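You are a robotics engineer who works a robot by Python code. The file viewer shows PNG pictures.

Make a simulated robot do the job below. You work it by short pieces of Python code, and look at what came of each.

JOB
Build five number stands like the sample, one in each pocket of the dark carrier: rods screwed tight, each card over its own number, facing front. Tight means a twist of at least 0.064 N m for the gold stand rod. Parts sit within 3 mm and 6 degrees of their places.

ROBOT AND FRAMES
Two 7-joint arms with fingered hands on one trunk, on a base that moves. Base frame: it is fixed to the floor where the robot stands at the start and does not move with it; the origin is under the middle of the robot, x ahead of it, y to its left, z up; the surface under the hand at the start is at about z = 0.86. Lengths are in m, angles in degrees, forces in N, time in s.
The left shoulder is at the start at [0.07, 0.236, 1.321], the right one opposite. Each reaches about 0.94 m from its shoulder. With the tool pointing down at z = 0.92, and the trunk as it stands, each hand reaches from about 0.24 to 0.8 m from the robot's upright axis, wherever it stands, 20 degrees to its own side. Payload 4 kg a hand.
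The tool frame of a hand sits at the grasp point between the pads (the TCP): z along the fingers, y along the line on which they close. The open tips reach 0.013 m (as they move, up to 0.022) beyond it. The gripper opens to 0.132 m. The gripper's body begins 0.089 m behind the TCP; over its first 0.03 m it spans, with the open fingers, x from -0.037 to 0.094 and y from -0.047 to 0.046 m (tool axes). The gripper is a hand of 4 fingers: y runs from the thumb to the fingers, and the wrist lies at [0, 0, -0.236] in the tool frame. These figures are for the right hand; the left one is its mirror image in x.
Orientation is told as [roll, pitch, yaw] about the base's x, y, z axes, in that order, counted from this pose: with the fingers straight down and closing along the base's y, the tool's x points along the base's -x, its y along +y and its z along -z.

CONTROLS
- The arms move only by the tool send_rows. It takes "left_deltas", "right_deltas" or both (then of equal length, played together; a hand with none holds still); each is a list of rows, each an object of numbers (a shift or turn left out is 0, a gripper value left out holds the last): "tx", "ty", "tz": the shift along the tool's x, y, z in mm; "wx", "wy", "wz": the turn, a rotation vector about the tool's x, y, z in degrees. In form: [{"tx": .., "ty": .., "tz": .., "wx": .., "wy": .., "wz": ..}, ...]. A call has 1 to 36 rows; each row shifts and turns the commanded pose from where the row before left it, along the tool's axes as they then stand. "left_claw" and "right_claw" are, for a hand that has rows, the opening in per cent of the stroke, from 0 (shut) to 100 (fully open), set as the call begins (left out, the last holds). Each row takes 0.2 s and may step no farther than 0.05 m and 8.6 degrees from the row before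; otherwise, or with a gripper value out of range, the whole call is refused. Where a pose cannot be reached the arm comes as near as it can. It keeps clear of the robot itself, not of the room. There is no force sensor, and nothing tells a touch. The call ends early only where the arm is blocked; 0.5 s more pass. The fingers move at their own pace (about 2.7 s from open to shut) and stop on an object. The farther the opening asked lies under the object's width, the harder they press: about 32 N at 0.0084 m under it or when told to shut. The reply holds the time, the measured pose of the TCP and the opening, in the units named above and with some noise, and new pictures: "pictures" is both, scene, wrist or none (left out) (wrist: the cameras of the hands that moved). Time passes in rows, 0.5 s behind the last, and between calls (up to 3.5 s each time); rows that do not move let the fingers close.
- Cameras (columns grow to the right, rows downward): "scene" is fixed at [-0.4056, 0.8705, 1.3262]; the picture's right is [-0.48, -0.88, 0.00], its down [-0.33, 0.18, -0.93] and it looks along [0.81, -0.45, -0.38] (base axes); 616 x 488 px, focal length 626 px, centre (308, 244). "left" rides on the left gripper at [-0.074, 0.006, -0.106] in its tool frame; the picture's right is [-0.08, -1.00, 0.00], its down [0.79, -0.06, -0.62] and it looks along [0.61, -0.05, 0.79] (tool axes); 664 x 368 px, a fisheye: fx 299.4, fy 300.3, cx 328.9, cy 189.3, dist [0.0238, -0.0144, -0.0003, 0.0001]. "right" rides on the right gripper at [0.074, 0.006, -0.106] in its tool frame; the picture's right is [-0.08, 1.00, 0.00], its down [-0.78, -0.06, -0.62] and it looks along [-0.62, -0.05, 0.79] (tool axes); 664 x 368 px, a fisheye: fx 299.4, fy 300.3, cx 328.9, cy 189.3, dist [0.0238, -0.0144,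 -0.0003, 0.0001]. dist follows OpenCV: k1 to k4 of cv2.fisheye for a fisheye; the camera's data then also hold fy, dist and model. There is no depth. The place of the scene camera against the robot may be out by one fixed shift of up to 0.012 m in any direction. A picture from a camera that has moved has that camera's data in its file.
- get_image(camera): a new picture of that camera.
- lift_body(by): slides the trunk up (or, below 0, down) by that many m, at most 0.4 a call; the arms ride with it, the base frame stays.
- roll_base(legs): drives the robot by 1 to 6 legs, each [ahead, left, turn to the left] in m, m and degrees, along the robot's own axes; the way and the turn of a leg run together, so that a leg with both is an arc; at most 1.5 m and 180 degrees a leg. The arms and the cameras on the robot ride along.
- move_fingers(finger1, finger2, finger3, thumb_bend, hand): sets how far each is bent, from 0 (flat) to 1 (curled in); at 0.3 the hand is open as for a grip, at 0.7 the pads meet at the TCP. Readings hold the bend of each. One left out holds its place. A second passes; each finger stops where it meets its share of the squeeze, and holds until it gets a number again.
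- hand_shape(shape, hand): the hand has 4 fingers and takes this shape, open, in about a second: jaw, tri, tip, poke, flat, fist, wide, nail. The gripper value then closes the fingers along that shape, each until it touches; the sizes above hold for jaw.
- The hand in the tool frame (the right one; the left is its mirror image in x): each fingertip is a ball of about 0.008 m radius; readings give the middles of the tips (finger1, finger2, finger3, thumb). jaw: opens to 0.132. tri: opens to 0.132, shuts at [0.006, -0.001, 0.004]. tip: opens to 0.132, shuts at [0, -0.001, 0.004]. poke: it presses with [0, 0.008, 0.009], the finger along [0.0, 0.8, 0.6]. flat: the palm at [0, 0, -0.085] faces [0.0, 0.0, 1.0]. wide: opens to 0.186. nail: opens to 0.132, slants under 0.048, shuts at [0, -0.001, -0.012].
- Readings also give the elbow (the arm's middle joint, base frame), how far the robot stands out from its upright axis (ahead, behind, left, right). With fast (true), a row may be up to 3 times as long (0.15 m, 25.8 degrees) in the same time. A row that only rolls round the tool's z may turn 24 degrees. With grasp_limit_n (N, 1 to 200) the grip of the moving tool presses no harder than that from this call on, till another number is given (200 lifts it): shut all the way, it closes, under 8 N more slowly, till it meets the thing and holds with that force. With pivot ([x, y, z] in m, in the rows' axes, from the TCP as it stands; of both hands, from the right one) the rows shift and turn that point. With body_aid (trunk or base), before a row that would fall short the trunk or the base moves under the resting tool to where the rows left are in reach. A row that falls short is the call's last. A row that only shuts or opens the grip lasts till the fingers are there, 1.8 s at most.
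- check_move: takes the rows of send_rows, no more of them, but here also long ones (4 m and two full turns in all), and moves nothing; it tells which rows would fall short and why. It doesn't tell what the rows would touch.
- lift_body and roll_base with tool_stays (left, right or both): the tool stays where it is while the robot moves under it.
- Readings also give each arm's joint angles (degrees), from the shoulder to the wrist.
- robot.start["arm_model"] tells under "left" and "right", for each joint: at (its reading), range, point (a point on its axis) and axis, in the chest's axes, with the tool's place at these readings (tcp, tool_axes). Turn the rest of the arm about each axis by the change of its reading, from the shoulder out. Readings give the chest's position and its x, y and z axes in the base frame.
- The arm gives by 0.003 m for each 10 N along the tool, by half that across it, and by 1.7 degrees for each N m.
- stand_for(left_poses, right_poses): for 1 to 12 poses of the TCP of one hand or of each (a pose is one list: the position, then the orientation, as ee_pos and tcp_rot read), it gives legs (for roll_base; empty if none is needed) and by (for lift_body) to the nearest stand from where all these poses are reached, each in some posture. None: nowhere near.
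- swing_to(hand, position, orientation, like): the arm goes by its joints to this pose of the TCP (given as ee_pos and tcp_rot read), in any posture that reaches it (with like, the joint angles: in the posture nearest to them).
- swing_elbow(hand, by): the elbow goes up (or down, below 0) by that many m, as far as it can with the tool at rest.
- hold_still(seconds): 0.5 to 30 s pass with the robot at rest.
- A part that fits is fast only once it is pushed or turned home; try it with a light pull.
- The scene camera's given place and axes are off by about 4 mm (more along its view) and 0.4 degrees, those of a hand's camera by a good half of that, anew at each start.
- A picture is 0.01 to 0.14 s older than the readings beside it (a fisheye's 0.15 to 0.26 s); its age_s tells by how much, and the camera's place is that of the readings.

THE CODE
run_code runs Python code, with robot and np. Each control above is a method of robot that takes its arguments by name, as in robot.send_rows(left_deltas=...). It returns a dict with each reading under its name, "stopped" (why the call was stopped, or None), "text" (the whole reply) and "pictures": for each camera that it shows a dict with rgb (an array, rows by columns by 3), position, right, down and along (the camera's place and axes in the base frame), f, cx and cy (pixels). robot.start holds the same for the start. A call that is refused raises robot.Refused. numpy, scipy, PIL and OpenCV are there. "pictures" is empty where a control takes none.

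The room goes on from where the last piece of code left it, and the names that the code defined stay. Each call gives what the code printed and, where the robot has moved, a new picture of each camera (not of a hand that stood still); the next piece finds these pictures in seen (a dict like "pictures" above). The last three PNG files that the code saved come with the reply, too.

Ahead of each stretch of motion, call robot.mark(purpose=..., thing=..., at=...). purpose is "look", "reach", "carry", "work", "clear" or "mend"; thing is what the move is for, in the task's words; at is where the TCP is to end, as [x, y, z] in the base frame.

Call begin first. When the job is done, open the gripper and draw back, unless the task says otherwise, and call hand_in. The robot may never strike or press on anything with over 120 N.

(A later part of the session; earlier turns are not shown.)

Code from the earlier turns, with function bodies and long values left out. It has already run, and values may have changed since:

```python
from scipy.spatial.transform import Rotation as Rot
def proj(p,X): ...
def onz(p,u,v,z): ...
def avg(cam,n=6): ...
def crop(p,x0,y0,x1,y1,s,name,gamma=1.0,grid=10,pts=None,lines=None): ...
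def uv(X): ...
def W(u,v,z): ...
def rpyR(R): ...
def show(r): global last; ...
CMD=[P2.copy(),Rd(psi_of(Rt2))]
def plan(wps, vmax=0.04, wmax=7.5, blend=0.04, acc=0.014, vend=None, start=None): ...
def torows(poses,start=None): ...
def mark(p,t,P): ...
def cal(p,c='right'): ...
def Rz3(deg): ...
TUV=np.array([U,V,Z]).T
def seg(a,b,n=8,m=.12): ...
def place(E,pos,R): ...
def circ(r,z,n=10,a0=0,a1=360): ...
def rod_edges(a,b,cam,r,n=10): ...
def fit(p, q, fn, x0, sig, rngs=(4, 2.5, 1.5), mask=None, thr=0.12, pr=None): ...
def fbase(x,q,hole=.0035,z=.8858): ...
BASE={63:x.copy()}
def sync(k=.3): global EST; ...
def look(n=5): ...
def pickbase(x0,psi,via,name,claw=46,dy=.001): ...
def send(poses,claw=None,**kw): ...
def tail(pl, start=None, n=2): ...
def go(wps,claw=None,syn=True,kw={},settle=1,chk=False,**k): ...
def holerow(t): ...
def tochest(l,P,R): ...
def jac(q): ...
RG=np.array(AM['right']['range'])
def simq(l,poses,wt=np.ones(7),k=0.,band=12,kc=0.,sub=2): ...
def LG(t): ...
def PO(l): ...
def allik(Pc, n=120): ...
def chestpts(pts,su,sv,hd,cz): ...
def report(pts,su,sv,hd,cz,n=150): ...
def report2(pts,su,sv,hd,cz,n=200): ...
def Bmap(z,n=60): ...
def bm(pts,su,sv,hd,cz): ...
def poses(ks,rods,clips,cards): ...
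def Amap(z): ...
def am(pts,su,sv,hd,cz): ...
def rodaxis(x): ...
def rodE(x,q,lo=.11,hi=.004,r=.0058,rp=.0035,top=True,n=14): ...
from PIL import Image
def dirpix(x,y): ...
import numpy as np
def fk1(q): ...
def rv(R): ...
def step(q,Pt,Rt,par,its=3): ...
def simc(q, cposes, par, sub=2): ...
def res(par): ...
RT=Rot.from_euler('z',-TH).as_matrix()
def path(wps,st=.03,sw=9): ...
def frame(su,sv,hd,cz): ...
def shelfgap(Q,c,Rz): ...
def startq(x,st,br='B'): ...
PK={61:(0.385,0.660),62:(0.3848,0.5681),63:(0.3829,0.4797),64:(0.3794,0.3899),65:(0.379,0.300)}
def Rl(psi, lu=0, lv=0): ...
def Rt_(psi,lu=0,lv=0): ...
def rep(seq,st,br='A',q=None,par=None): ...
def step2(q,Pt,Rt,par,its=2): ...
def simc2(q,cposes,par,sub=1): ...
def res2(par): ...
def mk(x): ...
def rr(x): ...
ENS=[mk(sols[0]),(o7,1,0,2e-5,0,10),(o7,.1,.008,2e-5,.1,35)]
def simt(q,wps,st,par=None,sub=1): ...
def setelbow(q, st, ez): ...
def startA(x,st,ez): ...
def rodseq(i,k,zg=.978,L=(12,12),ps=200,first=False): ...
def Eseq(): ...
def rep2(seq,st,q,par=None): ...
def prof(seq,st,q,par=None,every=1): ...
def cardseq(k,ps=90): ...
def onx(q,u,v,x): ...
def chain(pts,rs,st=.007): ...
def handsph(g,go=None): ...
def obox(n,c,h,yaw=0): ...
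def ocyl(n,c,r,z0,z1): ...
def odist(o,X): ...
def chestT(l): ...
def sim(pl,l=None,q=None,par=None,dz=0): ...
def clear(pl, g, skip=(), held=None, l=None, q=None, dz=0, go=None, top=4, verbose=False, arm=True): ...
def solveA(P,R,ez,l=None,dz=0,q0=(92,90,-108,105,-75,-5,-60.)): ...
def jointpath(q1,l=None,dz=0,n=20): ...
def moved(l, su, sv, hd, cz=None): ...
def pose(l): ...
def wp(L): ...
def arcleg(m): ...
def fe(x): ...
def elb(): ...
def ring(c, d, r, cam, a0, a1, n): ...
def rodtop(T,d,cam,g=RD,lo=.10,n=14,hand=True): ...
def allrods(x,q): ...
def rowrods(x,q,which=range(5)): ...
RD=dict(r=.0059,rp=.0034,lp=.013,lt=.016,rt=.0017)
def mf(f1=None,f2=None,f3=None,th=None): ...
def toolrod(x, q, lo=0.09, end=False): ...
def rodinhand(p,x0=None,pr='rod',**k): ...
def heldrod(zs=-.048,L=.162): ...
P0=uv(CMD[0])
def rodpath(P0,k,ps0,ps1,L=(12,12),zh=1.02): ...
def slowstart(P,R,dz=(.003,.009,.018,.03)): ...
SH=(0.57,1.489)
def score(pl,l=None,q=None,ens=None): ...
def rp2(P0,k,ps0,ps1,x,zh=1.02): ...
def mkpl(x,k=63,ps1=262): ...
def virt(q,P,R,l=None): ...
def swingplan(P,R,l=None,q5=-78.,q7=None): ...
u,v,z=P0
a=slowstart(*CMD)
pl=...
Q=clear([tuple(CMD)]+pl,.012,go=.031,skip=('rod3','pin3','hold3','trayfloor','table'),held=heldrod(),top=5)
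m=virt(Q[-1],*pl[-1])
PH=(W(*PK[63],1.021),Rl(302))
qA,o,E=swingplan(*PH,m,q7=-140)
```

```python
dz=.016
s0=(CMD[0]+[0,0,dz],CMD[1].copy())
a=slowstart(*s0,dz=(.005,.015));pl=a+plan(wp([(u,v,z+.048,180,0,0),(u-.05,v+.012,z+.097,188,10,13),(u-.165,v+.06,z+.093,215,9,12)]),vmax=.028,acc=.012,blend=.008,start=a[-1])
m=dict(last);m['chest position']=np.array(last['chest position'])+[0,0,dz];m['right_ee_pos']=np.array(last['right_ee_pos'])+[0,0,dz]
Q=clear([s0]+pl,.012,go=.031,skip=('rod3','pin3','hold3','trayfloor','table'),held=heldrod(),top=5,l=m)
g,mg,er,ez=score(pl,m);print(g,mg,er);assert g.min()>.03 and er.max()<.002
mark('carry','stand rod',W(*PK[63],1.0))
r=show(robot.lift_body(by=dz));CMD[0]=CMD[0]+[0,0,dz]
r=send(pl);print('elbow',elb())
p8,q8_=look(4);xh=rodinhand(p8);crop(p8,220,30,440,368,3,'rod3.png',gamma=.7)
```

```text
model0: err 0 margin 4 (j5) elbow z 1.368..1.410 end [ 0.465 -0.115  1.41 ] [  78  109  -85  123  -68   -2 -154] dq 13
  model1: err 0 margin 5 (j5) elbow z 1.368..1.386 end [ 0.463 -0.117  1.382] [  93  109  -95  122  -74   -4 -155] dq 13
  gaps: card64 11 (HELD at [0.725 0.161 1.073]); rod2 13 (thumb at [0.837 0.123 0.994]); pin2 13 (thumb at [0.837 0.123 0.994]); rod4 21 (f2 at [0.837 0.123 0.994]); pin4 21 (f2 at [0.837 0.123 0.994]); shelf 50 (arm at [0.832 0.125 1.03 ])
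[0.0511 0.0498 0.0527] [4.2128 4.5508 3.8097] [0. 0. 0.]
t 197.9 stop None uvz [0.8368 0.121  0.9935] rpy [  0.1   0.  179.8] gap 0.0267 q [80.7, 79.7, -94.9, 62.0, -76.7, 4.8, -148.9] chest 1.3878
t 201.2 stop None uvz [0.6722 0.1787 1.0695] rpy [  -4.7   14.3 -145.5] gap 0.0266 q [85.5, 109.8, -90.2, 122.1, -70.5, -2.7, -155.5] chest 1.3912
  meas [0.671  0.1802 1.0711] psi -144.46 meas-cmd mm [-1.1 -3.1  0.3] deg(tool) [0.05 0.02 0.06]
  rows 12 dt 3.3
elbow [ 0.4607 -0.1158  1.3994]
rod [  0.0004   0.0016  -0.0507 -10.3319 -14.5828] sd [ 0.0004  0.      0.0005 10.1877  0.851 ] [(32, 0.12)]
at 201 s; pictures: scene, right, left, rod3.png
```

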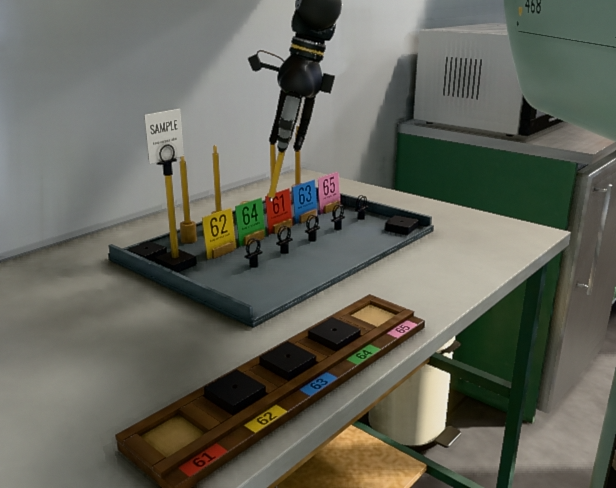

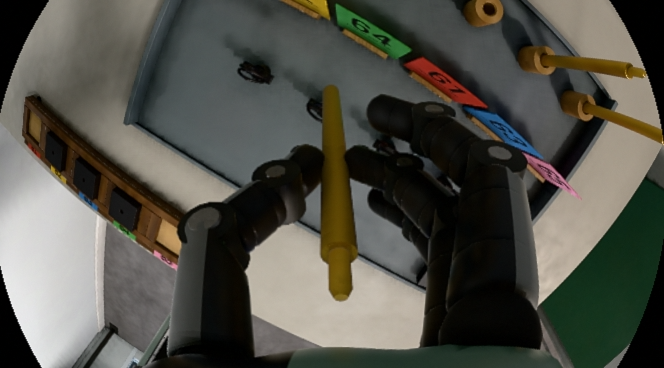

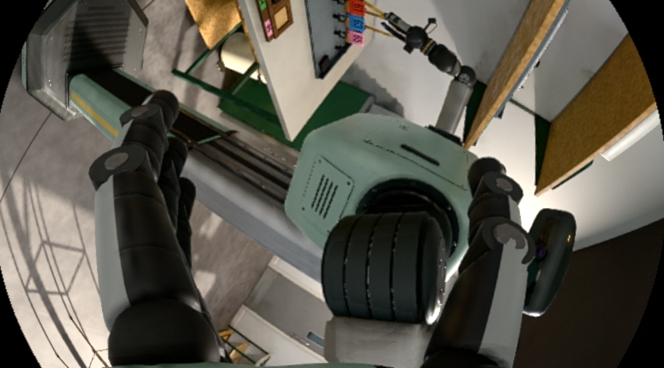

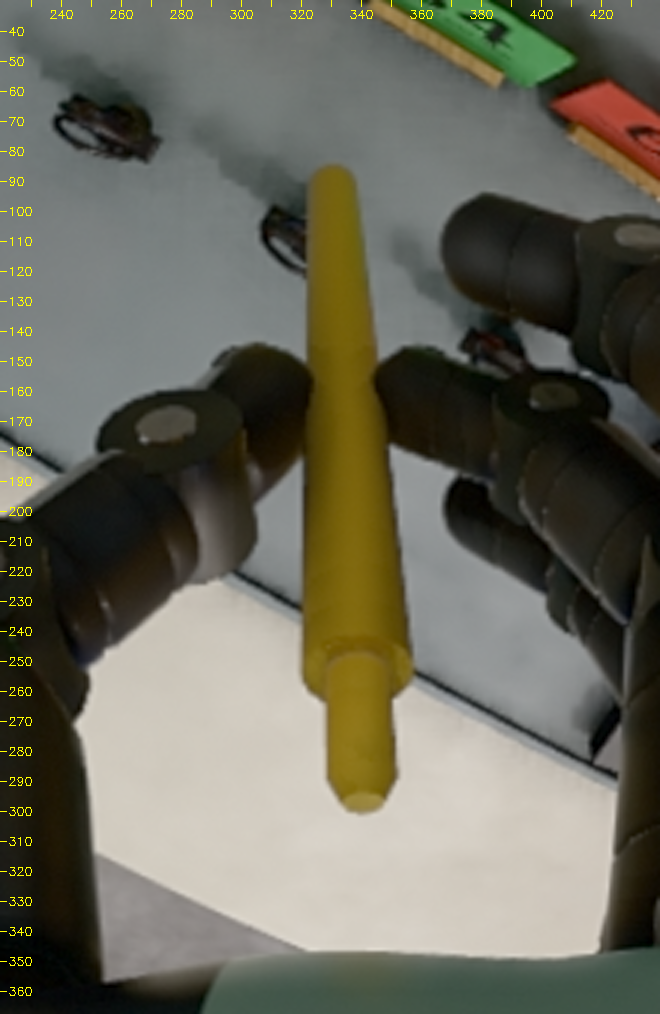

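```python
def swing(P,R,q):
    t0=last['clock'];r=robot.swing_to(hand='right',position=[float(x) for x in P],orientation=[float(x) for x in rpyR(R)],like=[float(x) for x in q]);show(r)
    CMD[0],CMD[1]=P.copy(),R.copy();print('  elbow',elb(),'dt',round(r['clock']-t0,1))
    if r['stopped']: print(r['text'])
    return r
S10=avg('scene',6);crop(S10,255,140,305,215,12,'rodend.png',gamma=.8)
PH=(W(*PK[63],1.021),Rl(302))
qA,o,E=swingplan(*PH,q7=-140);print(np.round(qA,1),np.round(E[::3,2],3).tolist())
clear(o,.012,go=.031,skip=('trayfloor','table'),held=heldrod(),arm=False)
assert E[:,2].max()<1.41
r=swing(*PH,qA)
p9,q9_=look(6);xh=rodinhand(p9);crop(p9,270,40,400,200,7,'rod3.png',gamma=.55)
S10=avg('scene',8);crop(S10,255,270,325,380,10,'rodend2.png',gamma=.6)
```

```text
[  92.7   31.1 -104.9  127.8  -78.    -6.3 -158.4] [1.397, 1.391, 1.387, 1.384, 1.384, 1.386, 1.389, 1.393, 1.398]
  gaps: base63 11 (HELD at [0.383 0.48  1.021]); clip1 20 (HELD at [0.639 0.277 1.054]); carrier 23 (HELD at [0.383 0.48  1.021]); traywallL 24 (HELD at [0.539 0.408 1.036]); shelf 151 (wrist at [0.672 0.179 1.07 ])
t 205.4 stop None uvz [0.3817 0.4793 1.0212] rpy [ -0.1   0.2 -57.9] gap 0.0265 q [91.1, 32.2, -103.6, 128.3, -78.9, -7.4, -158.9] chest 1.393
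  elbow [0.5939 0.3012 1.3889] dt 4.2
rod [ 0.0016  0.0019 -0.0493  1.3723 -7.9583] sd [ 0.0005  0.      0.0005 11.1303  0.9525] [(37, 0.21)]
at 205 s; pictures: scene, right, rodend.png, rod3.png, rodend2.png
```

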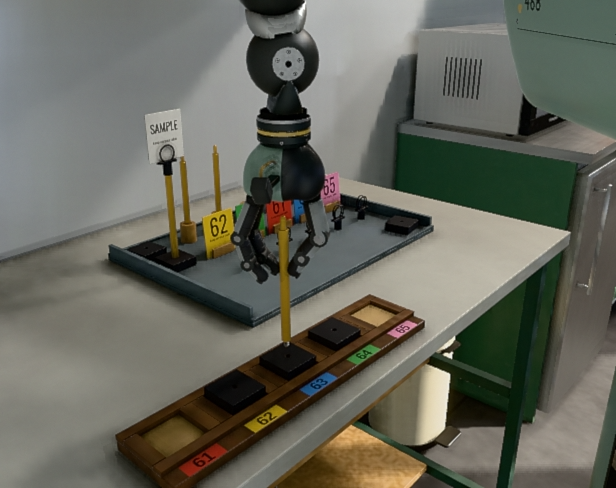

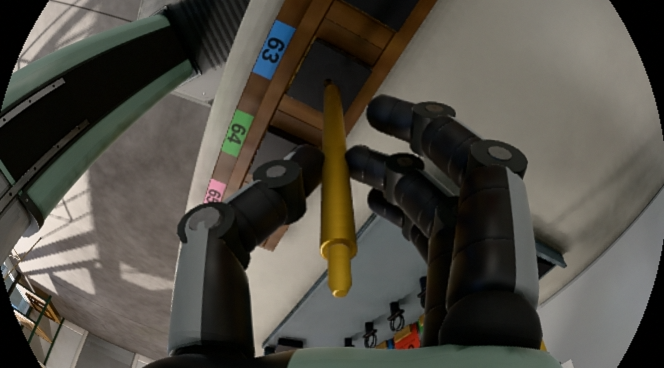

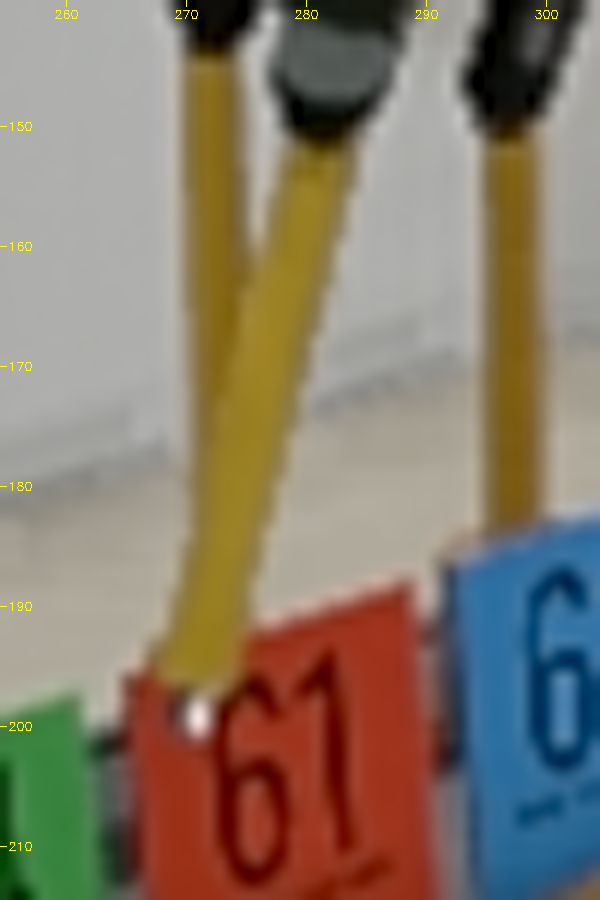

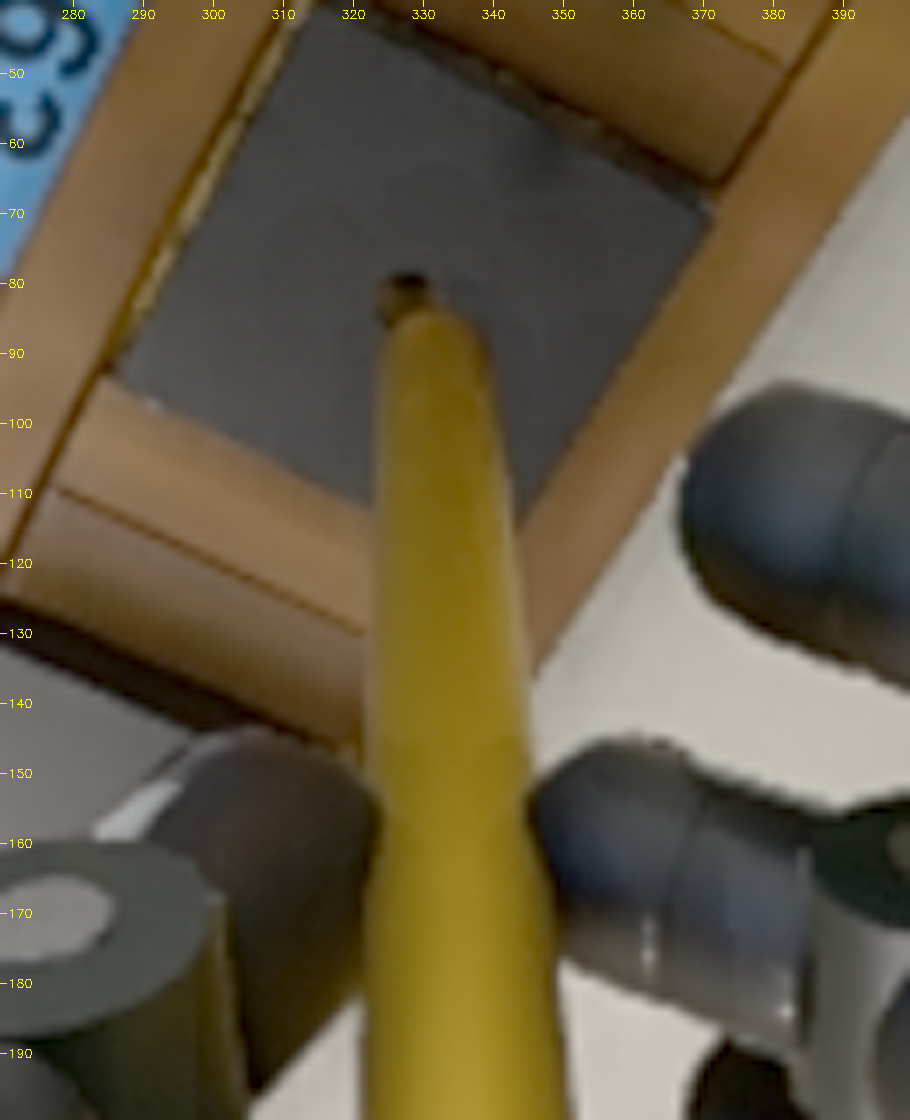

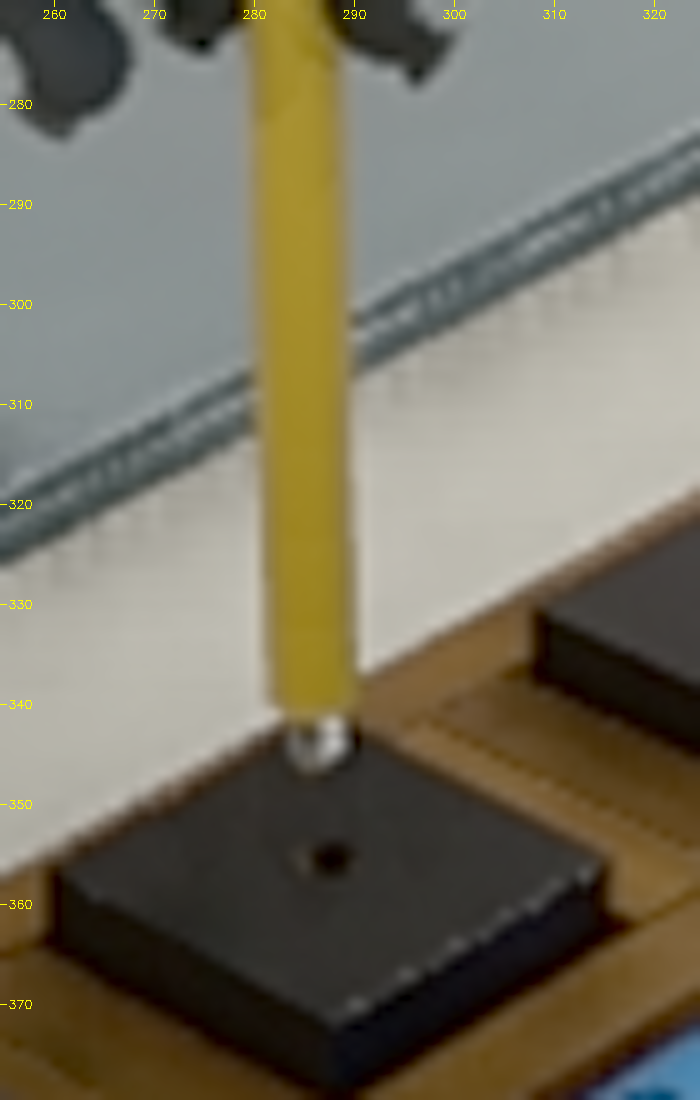

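```python
LB=.150
def rodfull(B,d,cam,hand,L=LB,stud=None,lo=.006):
    # B: centre of the lower shoulder, d: axis upward
    T=B+d*L;g=RD
    if hand:
        return np.vstack([rod_edges(B+d*lo,T-d*.003,cam,g['r'],26),rod_edges(T+d*.005,T+d*.012,cam,g['rp'],3),ring(T+d*g['lt'],d,g['rt'],cam,140,220,3),ring(T,d,g['r'],cam,100,120,2),ring(T,d,g['r'],cam,-120,-100,2),ring(T,d,g['r'],cam,-50,50,5),ring(B,d,g['r'],cam,-55,55,7)])
    E=[rod_edges(B+d*.004,B+d*.075,cam,g['r'],16),ring(B,d,g['r'],cam,-50,50,5)]
    if stud: E+=[ring(B-d*stud,d,.003,cam,-40,40,3)]
    return np.vstack(E)
def rodbase(x,q):
    # x: B(3), tilt(2), L, base u,v,yaw,z, scene shift (2), stud
    hand=q.get('model')=='fisheye';cam=np.array(q['position']);d=TUV@np.array([x[3]/1000,x[4]/1000,1.]);d/=np.linalg.norm(d)
    Eb=fbase(x[6:9],q,0,x[9]);B=W(*x[:3])
    # leave out base edges hidden by the rod
    pr=proj(q,Eb[:,:3]);ax=proj(q,B+np.linspace(-.01,.14,40)[:,None]*d);far=np.linalg.norm(pr[:,None]-ax[None],axis=2).min(1)>(15 if hand else 8)
    Eb[~far,:3]=cam-q['along']
    E=np.vstack([rodfull(B,d,cam,hand,x[5],x[12]),Eb])
    if not hand: E[:,:3]+=x[10]*np.array(q['right'])+x[11]*np.array(q['down'])
    return E
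def fitrodbase(p,q,S,k,xh,pr='rod+base',L=None):
    P,R=EST;dt=-np.array([xh[3]/1000,xh[4]/1000,1.]);T=np.array([xh[0],xh[1],.0045])+dt*(.0045-xh[2]);B=uv(P+R@(T-dt*LB));d=RT@R@dt
    x0=np.r_[B,1000*d[:2]/d[2],LB,BASE[k][:4],0,0,.008]
    x,sd=fit([p,S],[q,cal(S,'scene')],rodbase,x0,[.003,.003,.003,20,20,L or .003,.003,.003,2,.002,.002,.002,.003],rngs=(5,3,2,1.5),pr=pr)
    d=np.array([x[3]/1000,x[4]/1000,1]);e=x[:3]-d*x[12];print('  stud end - hole (mm)',np.round(1000*(e-[x[6],x[7],x[9]]),1),'tilt mrad',np.round(x[3:5]))
    return x
x=fitrodbase(p9,q9_,S10,63,xh)
qS=cal(S10,'scene')
a=crop(p9,270,40,400,140,7,None,gamma=.55,pts=proj(q9_,rodbase(x,q9_)[:,:3]));b=crop(S10,245,310,336,380,10,None,gamma=.6,pts=proj(qS,np.vstack([rodbase(x,qS)[:,:3],W(x[6],x[7],x[9])+x[10]*qS['right']+x[11]*qS['down']])))
Image.fromarray(np.vstack([a,b])).save('fit.png');print('hole px',proj(q9_,W(x[6],x[7],x[9])));print('TCP',uv(EST[0]))
```

```text
rod+base [ 0.3834  0.4792  0.9179 -0.5971 19.7688  0.1497  0.3809  0.48   -1.0975  0.8955 -0.0018  0.0005  0.0081] sd [0.0002 0.0003 0.0008 1.5863 2.5959 0.0009 0.0001 0.0002 0.2924 0.0007 0.0001 0.0005 0.0005] [(87, 0.16), (67, 0.2)]
  stud end - hole (mm) [ 2.5 -0.9 14.4] tilt mrad [-1. 20.]
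hole px [329.311   80.3778]
TCP [0.382  0.4797 1.0207]
at 205 s; pictures: fit.png
```

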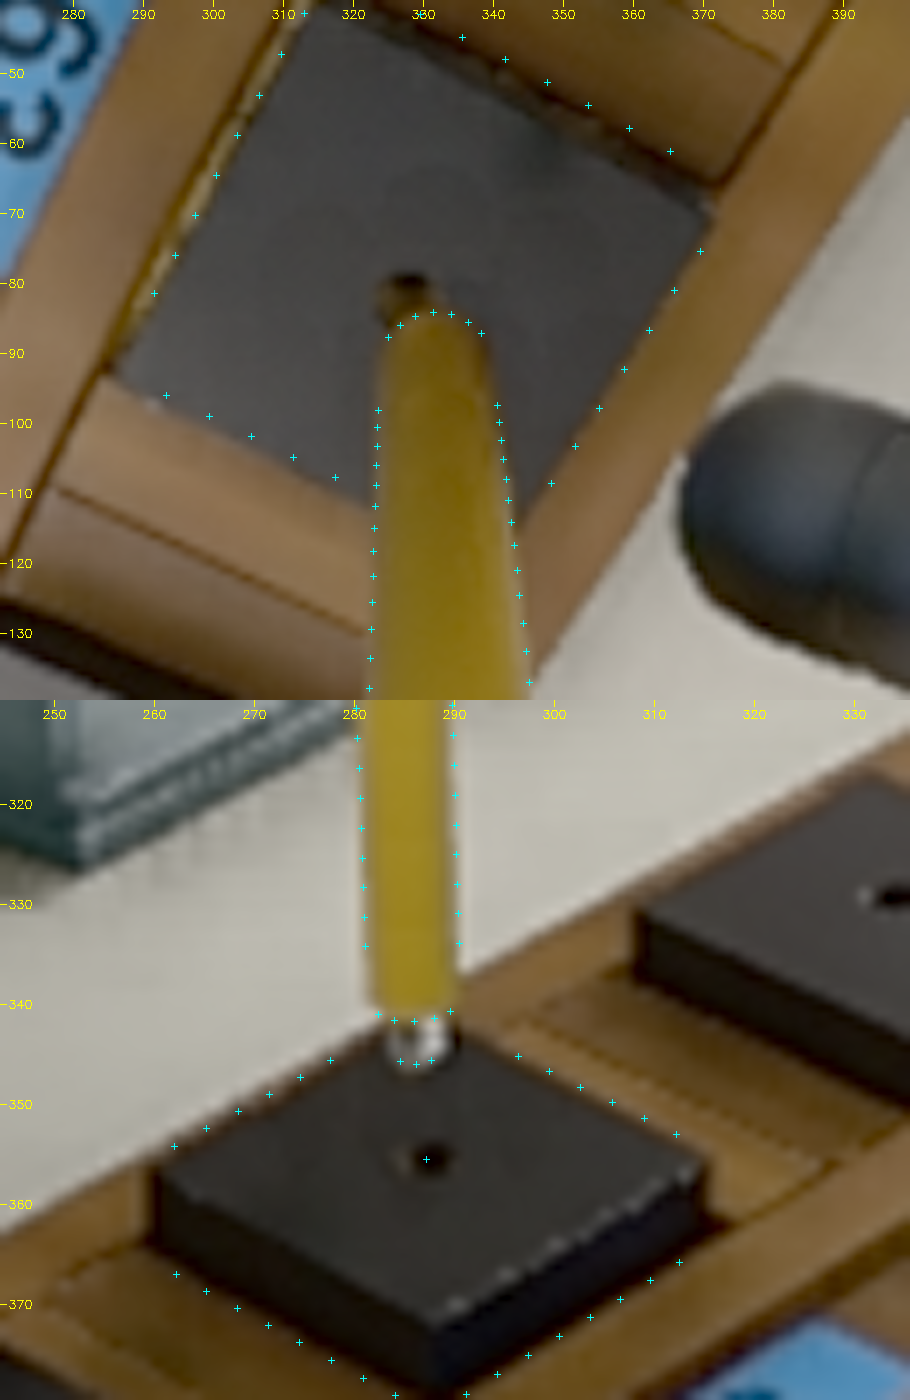

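```python
def topface(x,q,z,hand):
    a=.0257;cs=[(a,-a),(a,a),(-a,a),(-a,-a)];E=[seg([*cs[i],0],[*cs[(i+1)%4],0],8) for i in range(4)]
    E.append(circ(.0035,0,12))
    return place(np.vstack(E),W(x[0],x[1],z),TUV@Rz3(x[2]))
def rodbase(x,q):
    hand=q.get('model')=='fisheye';cam=np.array(q['position']);d=TUV@np.array([x[3]/1000,x[4]/1000,1.]);d/=np.linalg.norm(d)
    Eb=topface(x[6:9],q,x[9],hand);B=W(*x[:3])
    pr=proj(q,Eb[:,:3]);ax=proj(q,B+np.linspace(0 if hand else -.006,.14,60)[:,None]*d);far=np.linalg.norm(pr[:,None]-ax[None],axis=2).min(1)>np.r_[np.full(32,14 if hand else 8),np.full(12,9.5 if hand else 5)]
    if not hand: far[32:]=False
    if RB.get('key')!=(id(q),RB['it']): RB[id(q)]=RB.get(id(q),far)
    Eb[~RB[id(q)],:3]=cam-q['along']
    E=np.vstack([rodfull(B,d,cam,hand,x[5],x[12]),Eb])
    if not hand: E[:,:3]+=x[10]*np.array(q['right'])+x[11]*np.array(q['down'])
    return E
RB={'it':0}
def fitrodbase(p,q,S,k,xh,pr='rod+base',hole=None,zb=.8945):
    RB.clear();RB['it']=0
    P,R=EST;dt=-np.array([xh[3]/1000,xh[4]/1000,1.]);T=np.array([xh[0],xh[1],.0045])+dt*(.0045-xh[2]);B=uv(P+R@(T-dt*LB));d=RT@R@dt
    b=BASE[k][:4].copy();b[3]=zb
    if hole is not None: b[:2]=uv(onz(q,*hole,zb))[:2]
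    x0=np.r_[B,1000*d[:2]/d[2],LB,b,0,0,.008];qs=cal(S,'scene')
    # first the rod alone, then everything with short search ranges
    xr_,_=fit(p,q,lambda x,q:rodfull(W(*x[:3]),TUV@np.array([x[3]/1000,x[4]/1000,1.]),np.array(q['position']),True),x0[:5],[.003,.003,.003,25,25],rngs=(5,3,2));x0[:5]=xr_
    xs,_=fit(S,qs,lambda x,q:np.vstack([topface(b,q,zb,False)[:32],rodfull(W(*x0[:3]),TUV@np.array([x0[3]/1000,x0[4]/1000,1.]),np.array(q['position']),False)])+np.r_[x[0]*np.array(q['right'])+x[1]*np.array(q['down']),0,0,0],[0,0],[.003,.003],rngs=(3,2));x0[10:12]=xs
    x,sd=fit([p,S],[q,qs],rodbase,x0,[.003,.003,.003,20,20,1e-5,.002,.002,2,.002,.002,.002,.001],rngs=(2,1.5,1.5),pr=pr)
    d=np.array([x[3]/1000,x[4]/1000,1]);e=x[:3]-d*x[12];print('  stud end - hole (mm)',np.round(1000*(e-[x[6],x[7],x[9]]),1),'tilt mrad',np.round(x[3:5]),'hole px',np.round(proj(q,W(x[6],x[7],x[9])),1))
    c=proj(q,W(x[6],x[7],x[9]));sh=x[10]*qs['right']+x[11]*qs['down'];cs=proj(qs,W(x[6],x[7],x[9])+sh)
    a=crop(p,c[0]-60,c[1]-45,c[0]+60,c[1]+50,7,None,gamma=.55,pts=proj(q,np.vstack([rodbase(x,q)[:,:3],W(x[6],x[7],x[9])])));b=crop(S,cs[0]-42,cs[1]-40,cs[0]+42,cs[1]+25,10,None,gamma=.6,pts=np.vstack([proj(qs,rodbase(x,qs)[:,:3]),cs]))
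    w=min(a.shape[1],b.shape[1]);Image.fromarray(np.vstack([a[:,:w],b[:,:w]])).save('fit.png')
    return x
x=fitrodbase(p9,q9_,S10,63,xh,hole=(327.5,82.4))
```

```text
rod+base [ 0.3834  0.479   0.9177 -1.0578 21.547   0.15    0.3807  0.4774 -1.7154  0.8941 -0.002   0.001   0.0076] sd [0.0001 0.0002 0.0003 1.1008 1.7103 0.     0.0001 0.0002 0.367  0.0005 0.0001 0.0003 0.0005] [(95, 0.23), (63, 0.15)]
  stud end - hole (mm) [ 2.7  1.4 16.1] tilt mrad [-1. 22.] hole px [327.7  82.5]
at 205 s; pictures: fit.png
```

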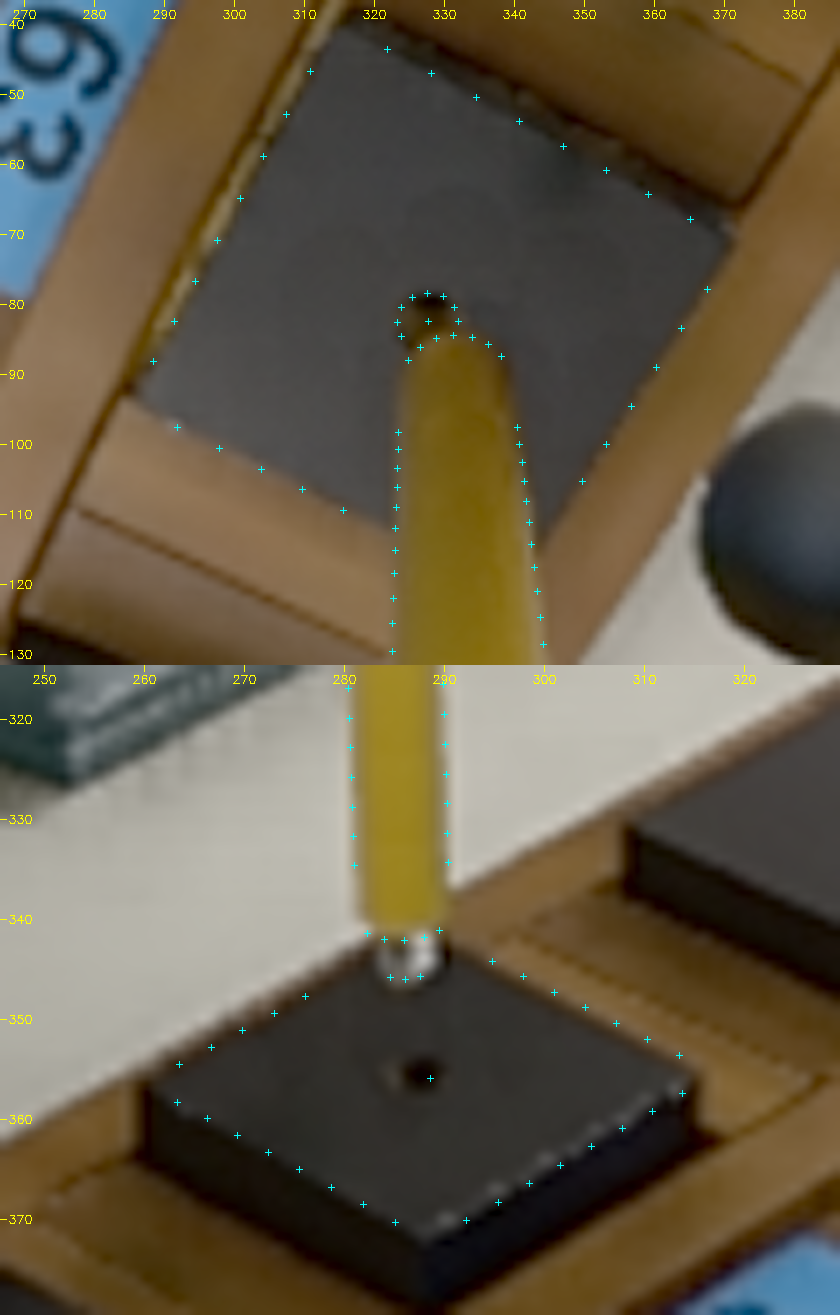

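```python
Pn=CMD[0]+TUV@np.array([-.0021,-.0010,-.013])
pl=tail(plan([(Pn,CMD[1])],vmax=.008,acc=.004),n=2)
mark('carry','stand rod',Pn-[0,0,.006])
r=send(pl);print(elb())
p10,q10_=look(6);S11=avg('scene',8);xh=rodinhand(p10)
BASE[63][:3]=[.3807,.4774,-1.5]
x=fitrodbase(p10,q10_,S11,63,xh);print('TCP',uv(EST[0]))
```

```text
t 207.0 stop None uvz [0.3812 0.4806 1.008 ] rpy [ -0.1   0.1 -57.9] gap 0.0265 q [99.0, 29.0, -115.1, 128.4, -68.7, -6.4, -157.6] chest 1.3908
  meas [0.3809 0.4789 1.0071] psi -58.06 meas-cmd mm [ 0.4  0.2 -0.8] deg(tool) [0.04 0.02 0.05]
  rows 6 dt 1.6
[0.5874 0.3131 1.4252]
rod [  0.0011   0.0019  -0.0494 -11.9395  -6.8641] sd [ 0.0005  0.      0.0006 11.2398  0.9599] [(34, 0.17)]
rod+base [ 0.3823  0.4796  0.9069 -0.5396 18.3169  0.15    0.3822  0.4795 -1.4708  0.8954 -0.0004  0.0016  0.0081] sd [0.0001 0.0002 0.0004 1.331  2.1069 0.     0.0001 0.0002 0.324  0.0005 0.0001 0.0003 0.0004] [(81, 0.23), (67, 0.16)]
  stud end - hole (mm) [ 0.1 -0.1  3.4] tilt mrad [-1. 18.] hole px [331.5  87.1]
TCP [0.3811 0.4797 1.0076]
at 207 s; pictures: scene, right, fit.png
```

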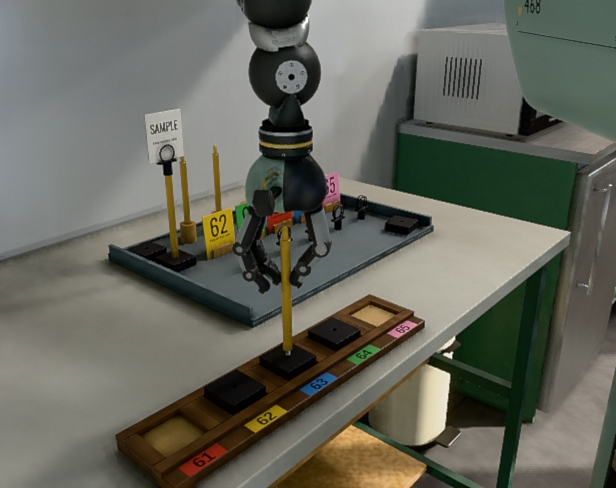

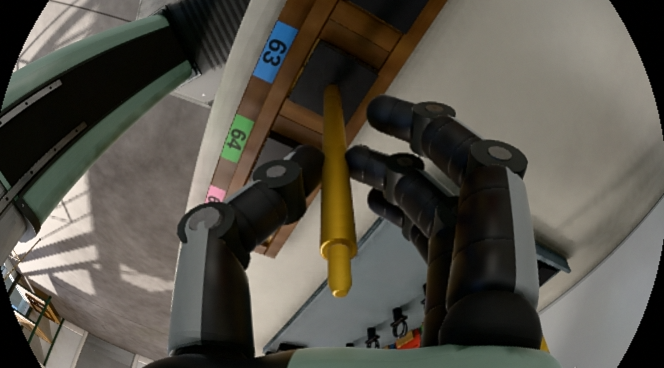

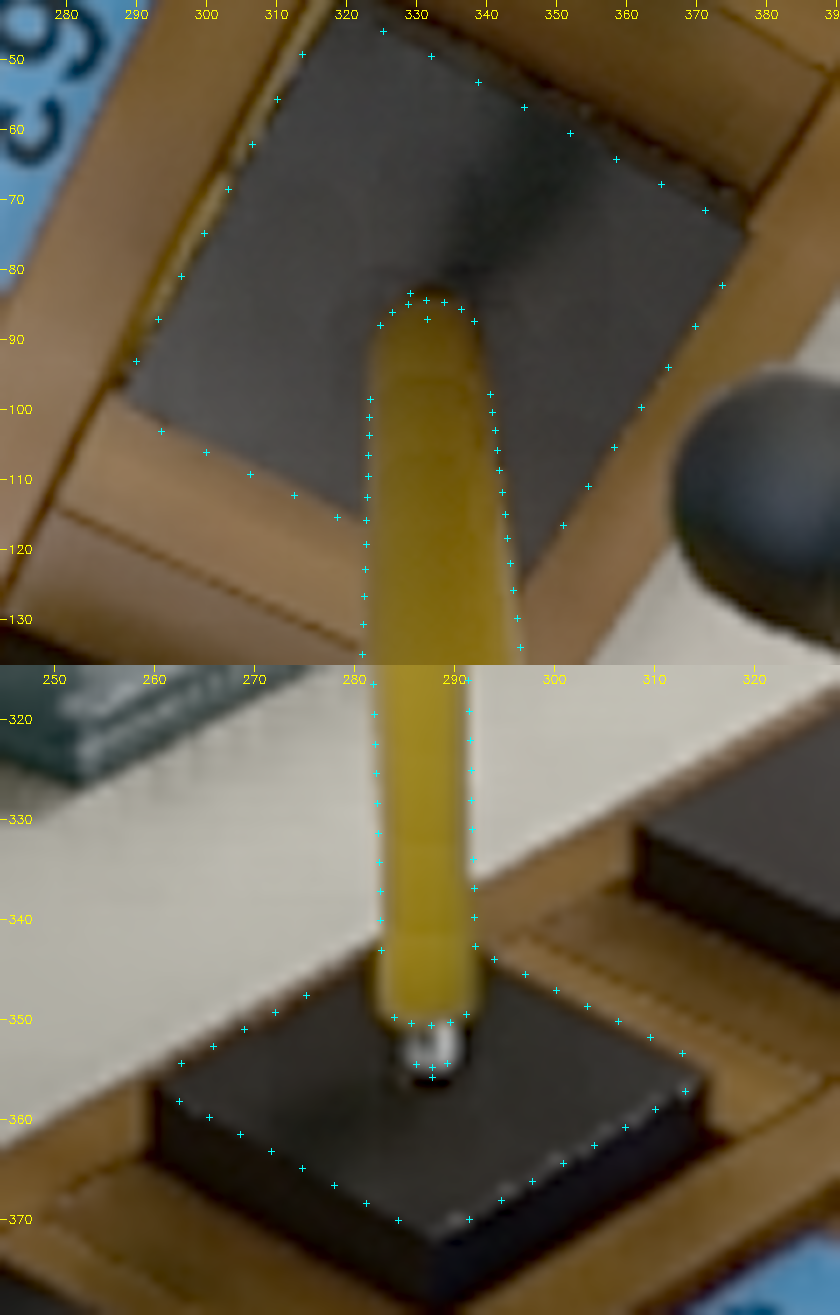

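```python
def shoulder(l=None):
    c,A=chestT(l or last);return c+A@[.066,-.238,0]
print(shoulder())
m=moved(last,.15,.165,48);leg=arcleg(m);leg[2]=0.;print(leg)
mark('carry','stand rod',CMD[0])
r=robot.roll_base(legs=[leg],tool_stays='right');show(r);print(r['text'][-300:]);print('elbow',elb(),'shoulder',shoulder())
sync(1)
p10,q10_=look(6);S11=avg('scene',8);xh=rodinhand(p10)
BASE[63][:3]=[.3822,.4795,-1.5]
```

```text
[0.2674 0.176  1.391 ]
[-0.08724109902277113, 0.07975955880303698, 0.0]
t 210.4 stop None uvz [0.3772 0.4794 1.008 ] rpy [ -0.1   0.2 -58. ] gap 0.0265 q [119.8, 25.6, -146.6, 117.5, -41.2, 6.7, -173.0] chest 1.3903
]
right_elbow: [0.3197, 0.4216, 1.527]
trunk travel left (down, up): [-0.871, 0.069]
robot x, y, heading: [-0.1589, 0.2321, 67.4]
stands out: [0.526, 0.288, 0.629, 0.447]
chest position: [-0.1609, 0.2344, 1.3903]
chest axes: [[0.3814, 0.9244, -0.0021], [-0.9244, 0.3814, -0.0008], [0.0, 0.0022, 1.0]]
elbow [0.4436 0.2884 1.527 ] shoulder [0.1486 0.164  1.3904]
rod [ 0.0017  0.0018 -0.049   4.9673 -8.2868] sd [ 0.0005  0.      0.0005 10.4801  0.9573] [(37, 0.18)]
at 210 s; pictures: scene, left
```

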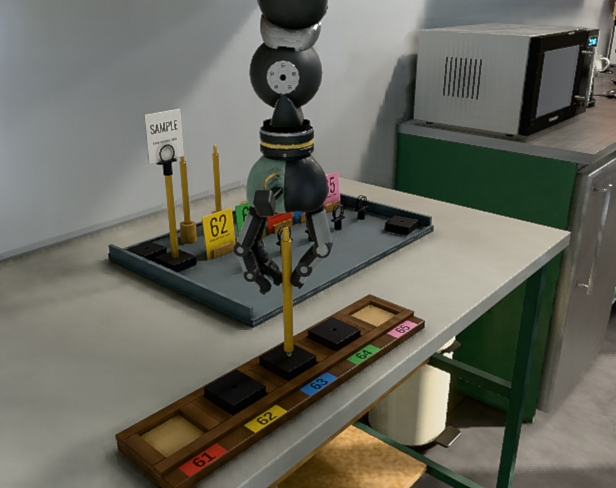

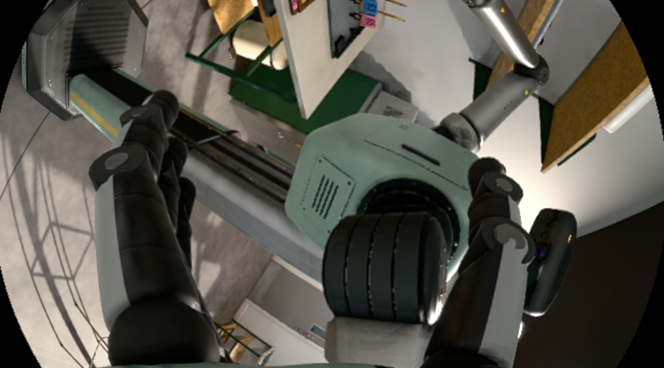

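```python
x=fitrodbase(p10,q10_,S11,63,xh);print('TCP',uv(EST[0]),'cmd',uv(CMD[0]))
```

```text
rod+base [ 0.3793  0.4795  0.9066  1.03   16.9744  0.15    0.3811  0.4809 -1.4823  0.8969 -0.0013  0.0013  0.0081] sd [0.0001 0.0002 0.0004 1.309  2.1291 0.     0.0001 0.0002 0.2893 0.0005 0.0001 0.0003 0.0004] [(81, 0.23), (67, 0.21)]
  stud end - hole (mm) [-1.8 -1.5  1.5] tilt mrad [ 1. 17.] hole px [334.5  87.3]
TCP [0.3782 0.4797 1.0076] cmd [0.3782 0.4797 1.0076]
at 210 s; pictures: fit.png
```

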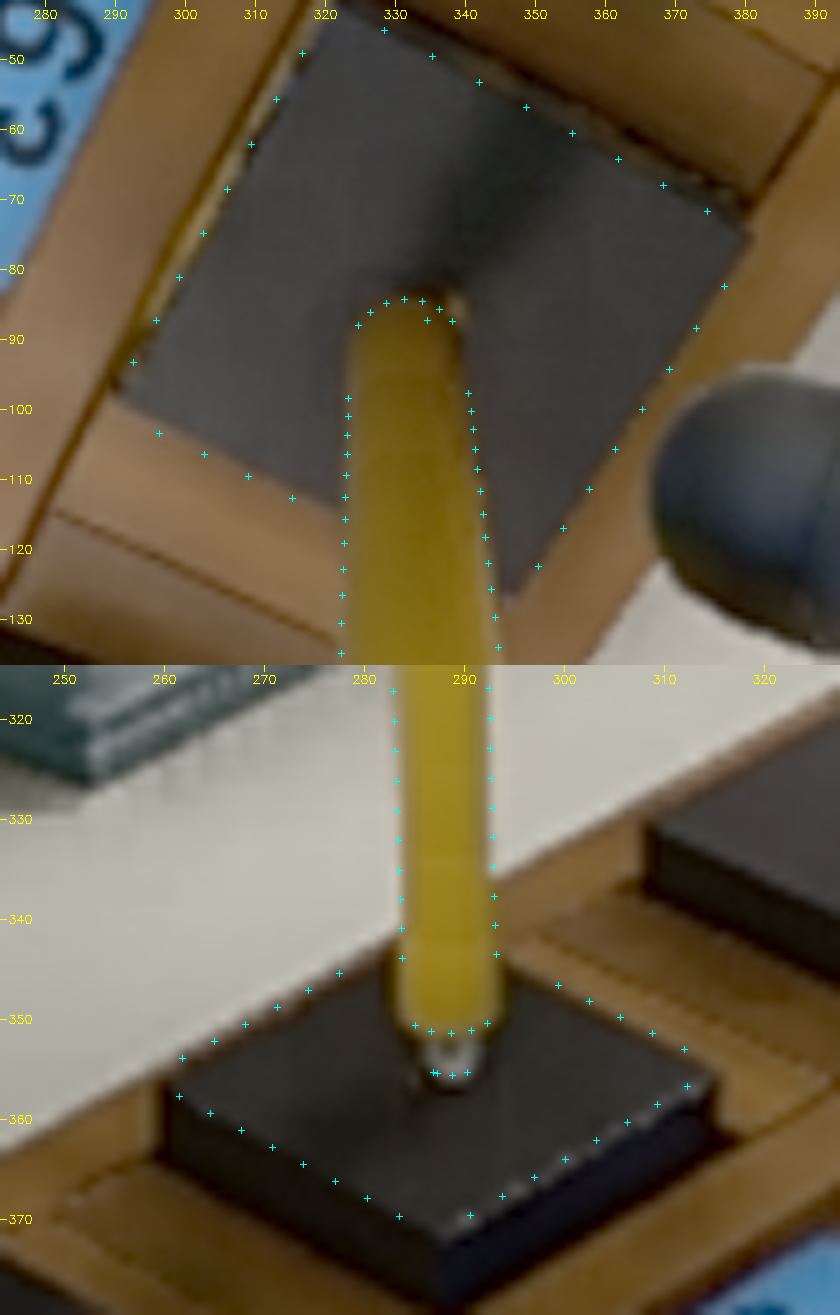

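```python
def rollz(R,a): return R@Rot.from_rotvec([0,0,np.radians(a)]).as_matrix()
Pn=CMD[0]+TUV@np.array([.0014,.0009,0])
pl=tail(plan([(Pn,rollz(CMD[1],16))],vmax=.03,acc=.02),n=2)
r=send(pl);print(elb())
p10,q10_=look(6);S11=avg('scene',8);xh=rodinhand(p10)
x=fitrodbase(p10,q10_,S11,63,xh);print('TCP',uv(EST[0]),'cmd',uv(CMD[0]))
```

```text
t 212.0 stop None uvz [0.3819 0.4803 1.0078] rpy [ -0.3   0.  -73.8] gap 0.0265 q [110.6, 34.5, -131.7, 115.9, -56.2, 3.3, -162.3] chest 1.3905
  meas [0.38   0.4803 1.0072] psi -74.06 meas-cmd mm [ 0.4 -0.3 -0.5] deg(tool) [ 0.13  0.04 -0.01]
  rows 6 dt 1.6
[0.4728 0.2591 1.4742]
rod [  0.0011   0.0019  -0.0511 -37.2334  -8.243 ] sd [ 0.0005  0.      0.0005 10.4935  1.0548] [(35, 0.25)]
rod+base [ 0.3818  0.4797  0.9072  7.1399 21.6733  0.15    0.3822  0.4797 -1.6524  0.8953 -0.0002  0.0015  0.0037] sd [0.0001 0.0002 0.0004 0.8174 2.2992 0.     0.0001 0.0002 0.2746 0.0005 0.0001 0.0004 0.0005] [(84, 0.2), (65, 0.16)]
  stud end - hole (mm) [-0.4 -0.1  8.2] tilt mrad [ 7. 22.] hole px [332.2  87.3]
TCP [0.3809 0.4803 1.0075] cmd [0.38   0.4805 1.0076]
at 212 s; pictures: scene, right, fit.png
```

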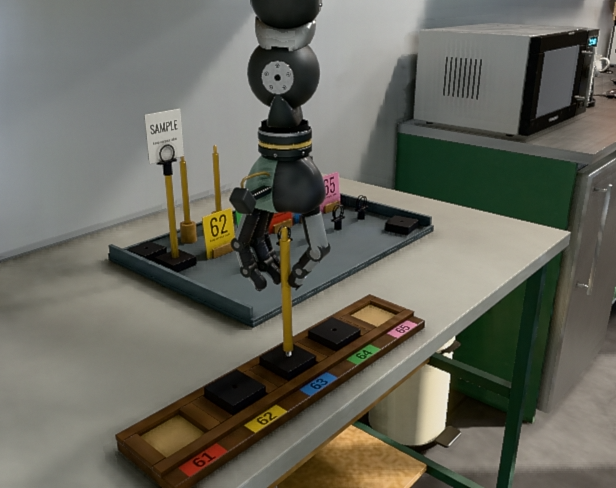

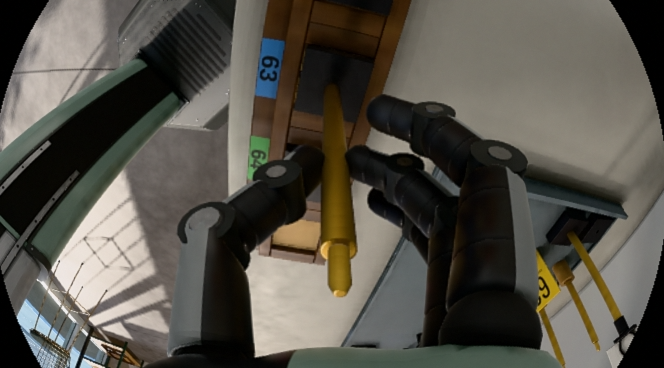

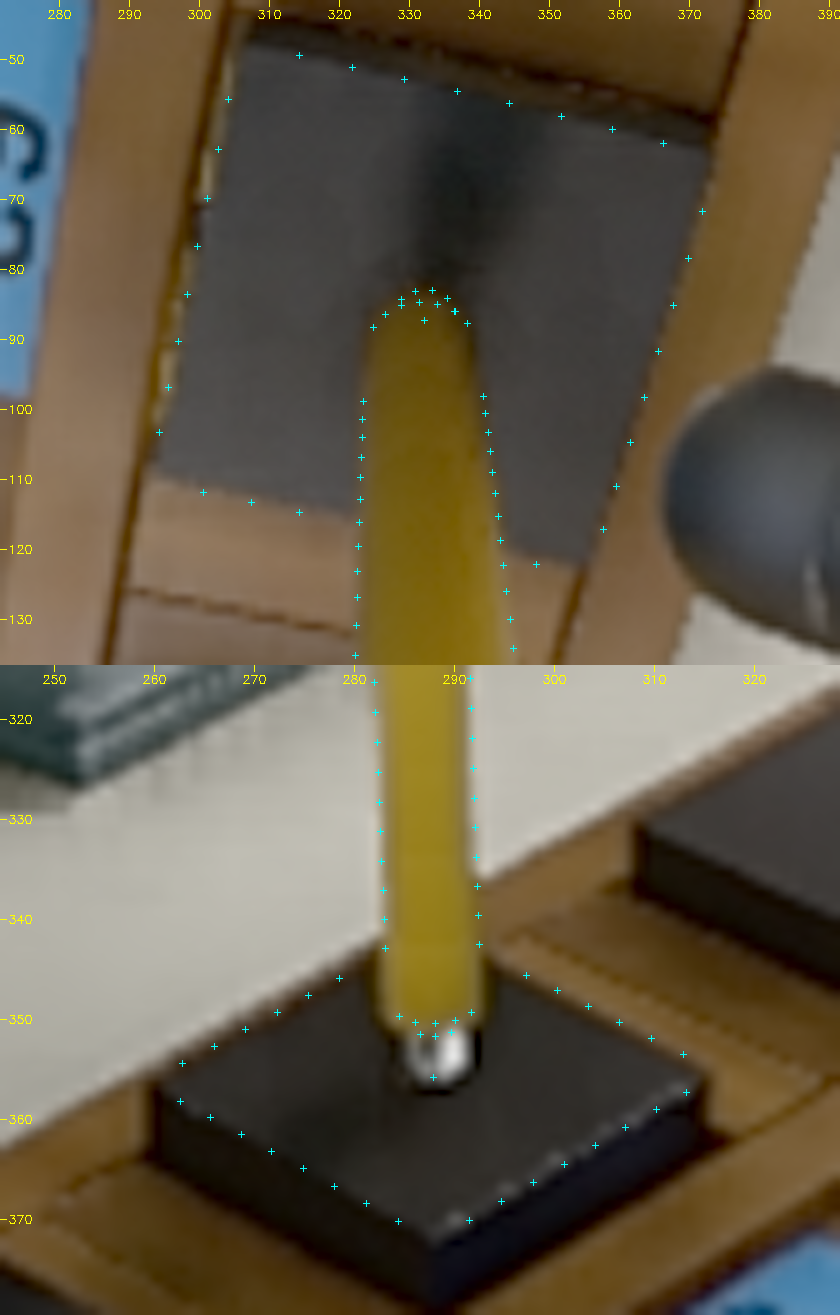

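```python
Pn=CMD[0]+TUV@np.array([.0004,.0,-.007])
pl=tail(plan([(Pn,CMD[1])],vmax=.002,acc=.002),n=1)
mark('work','stand rod',Pn)
r=send(pl);print(elb())
p10,q10_=look(6);S11=avg('scene',8);xh=rodinhand(p10)
x=fitrodbase(p10,q10_,S11,63,xh);print('TCP',uv(EST[0]),'cmd',uv(CMD[0]),r['right_fingertips'])
```

```text
t 213.4 stop None uvz [0.38   0.4791 1.0014] rpy [ -0.3   0.  -73.8] gap 0.0262 q [109.9, 34.3, -132.0, 115.4, -55.8, 2.8, -162.6] chest 1.3906
  meas [0.3803 0.4793 1.0018] psi -73.95 meas-cmd mm [-0.1 -1.2  1.2] deg(tool) [ 0.13 -0.11 -0.07]
  rows 6 dt 1.4
[0.4745 0.2625 1.4705]
rod [  0.0003   0.002   -0.0495 -18.5096   4.8138] sd [ 0.0005  0.      0.0006 11.8313  1.0891] [(36, 0.23)]
rod+base [ 0.3819  0.4797  0.9003 -0.3707  4.739   0.15    0.3816  0.4797 -1.5801  0.8958 -0.001   0.0016  0.003 ] sd [0.0001 0.0002 0.0004 0.8502 2.4137 0.     0.0002 0.0002 0.3482 0.0006 0.0001 0.0004 0.0005] [(80, 0.23), (68, 0.17)]
  stud end - hole (mm) [0.4 0.1 1.5] tilt mrad [-0.  5.] hole px [332.9  88.6]
TCP [0.3801 0.4792 1.0016] cmd [0.3803 0.4801 1.0009] [[0.023, 0.0241, 0.0044], [0.0004, 0.0129, 0.0034], [-0.0226, 0.0236, 0.0054], [0.0, -0.0108, 0.0034]]
at 213 s; pictures: scene, right, fit.png
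```

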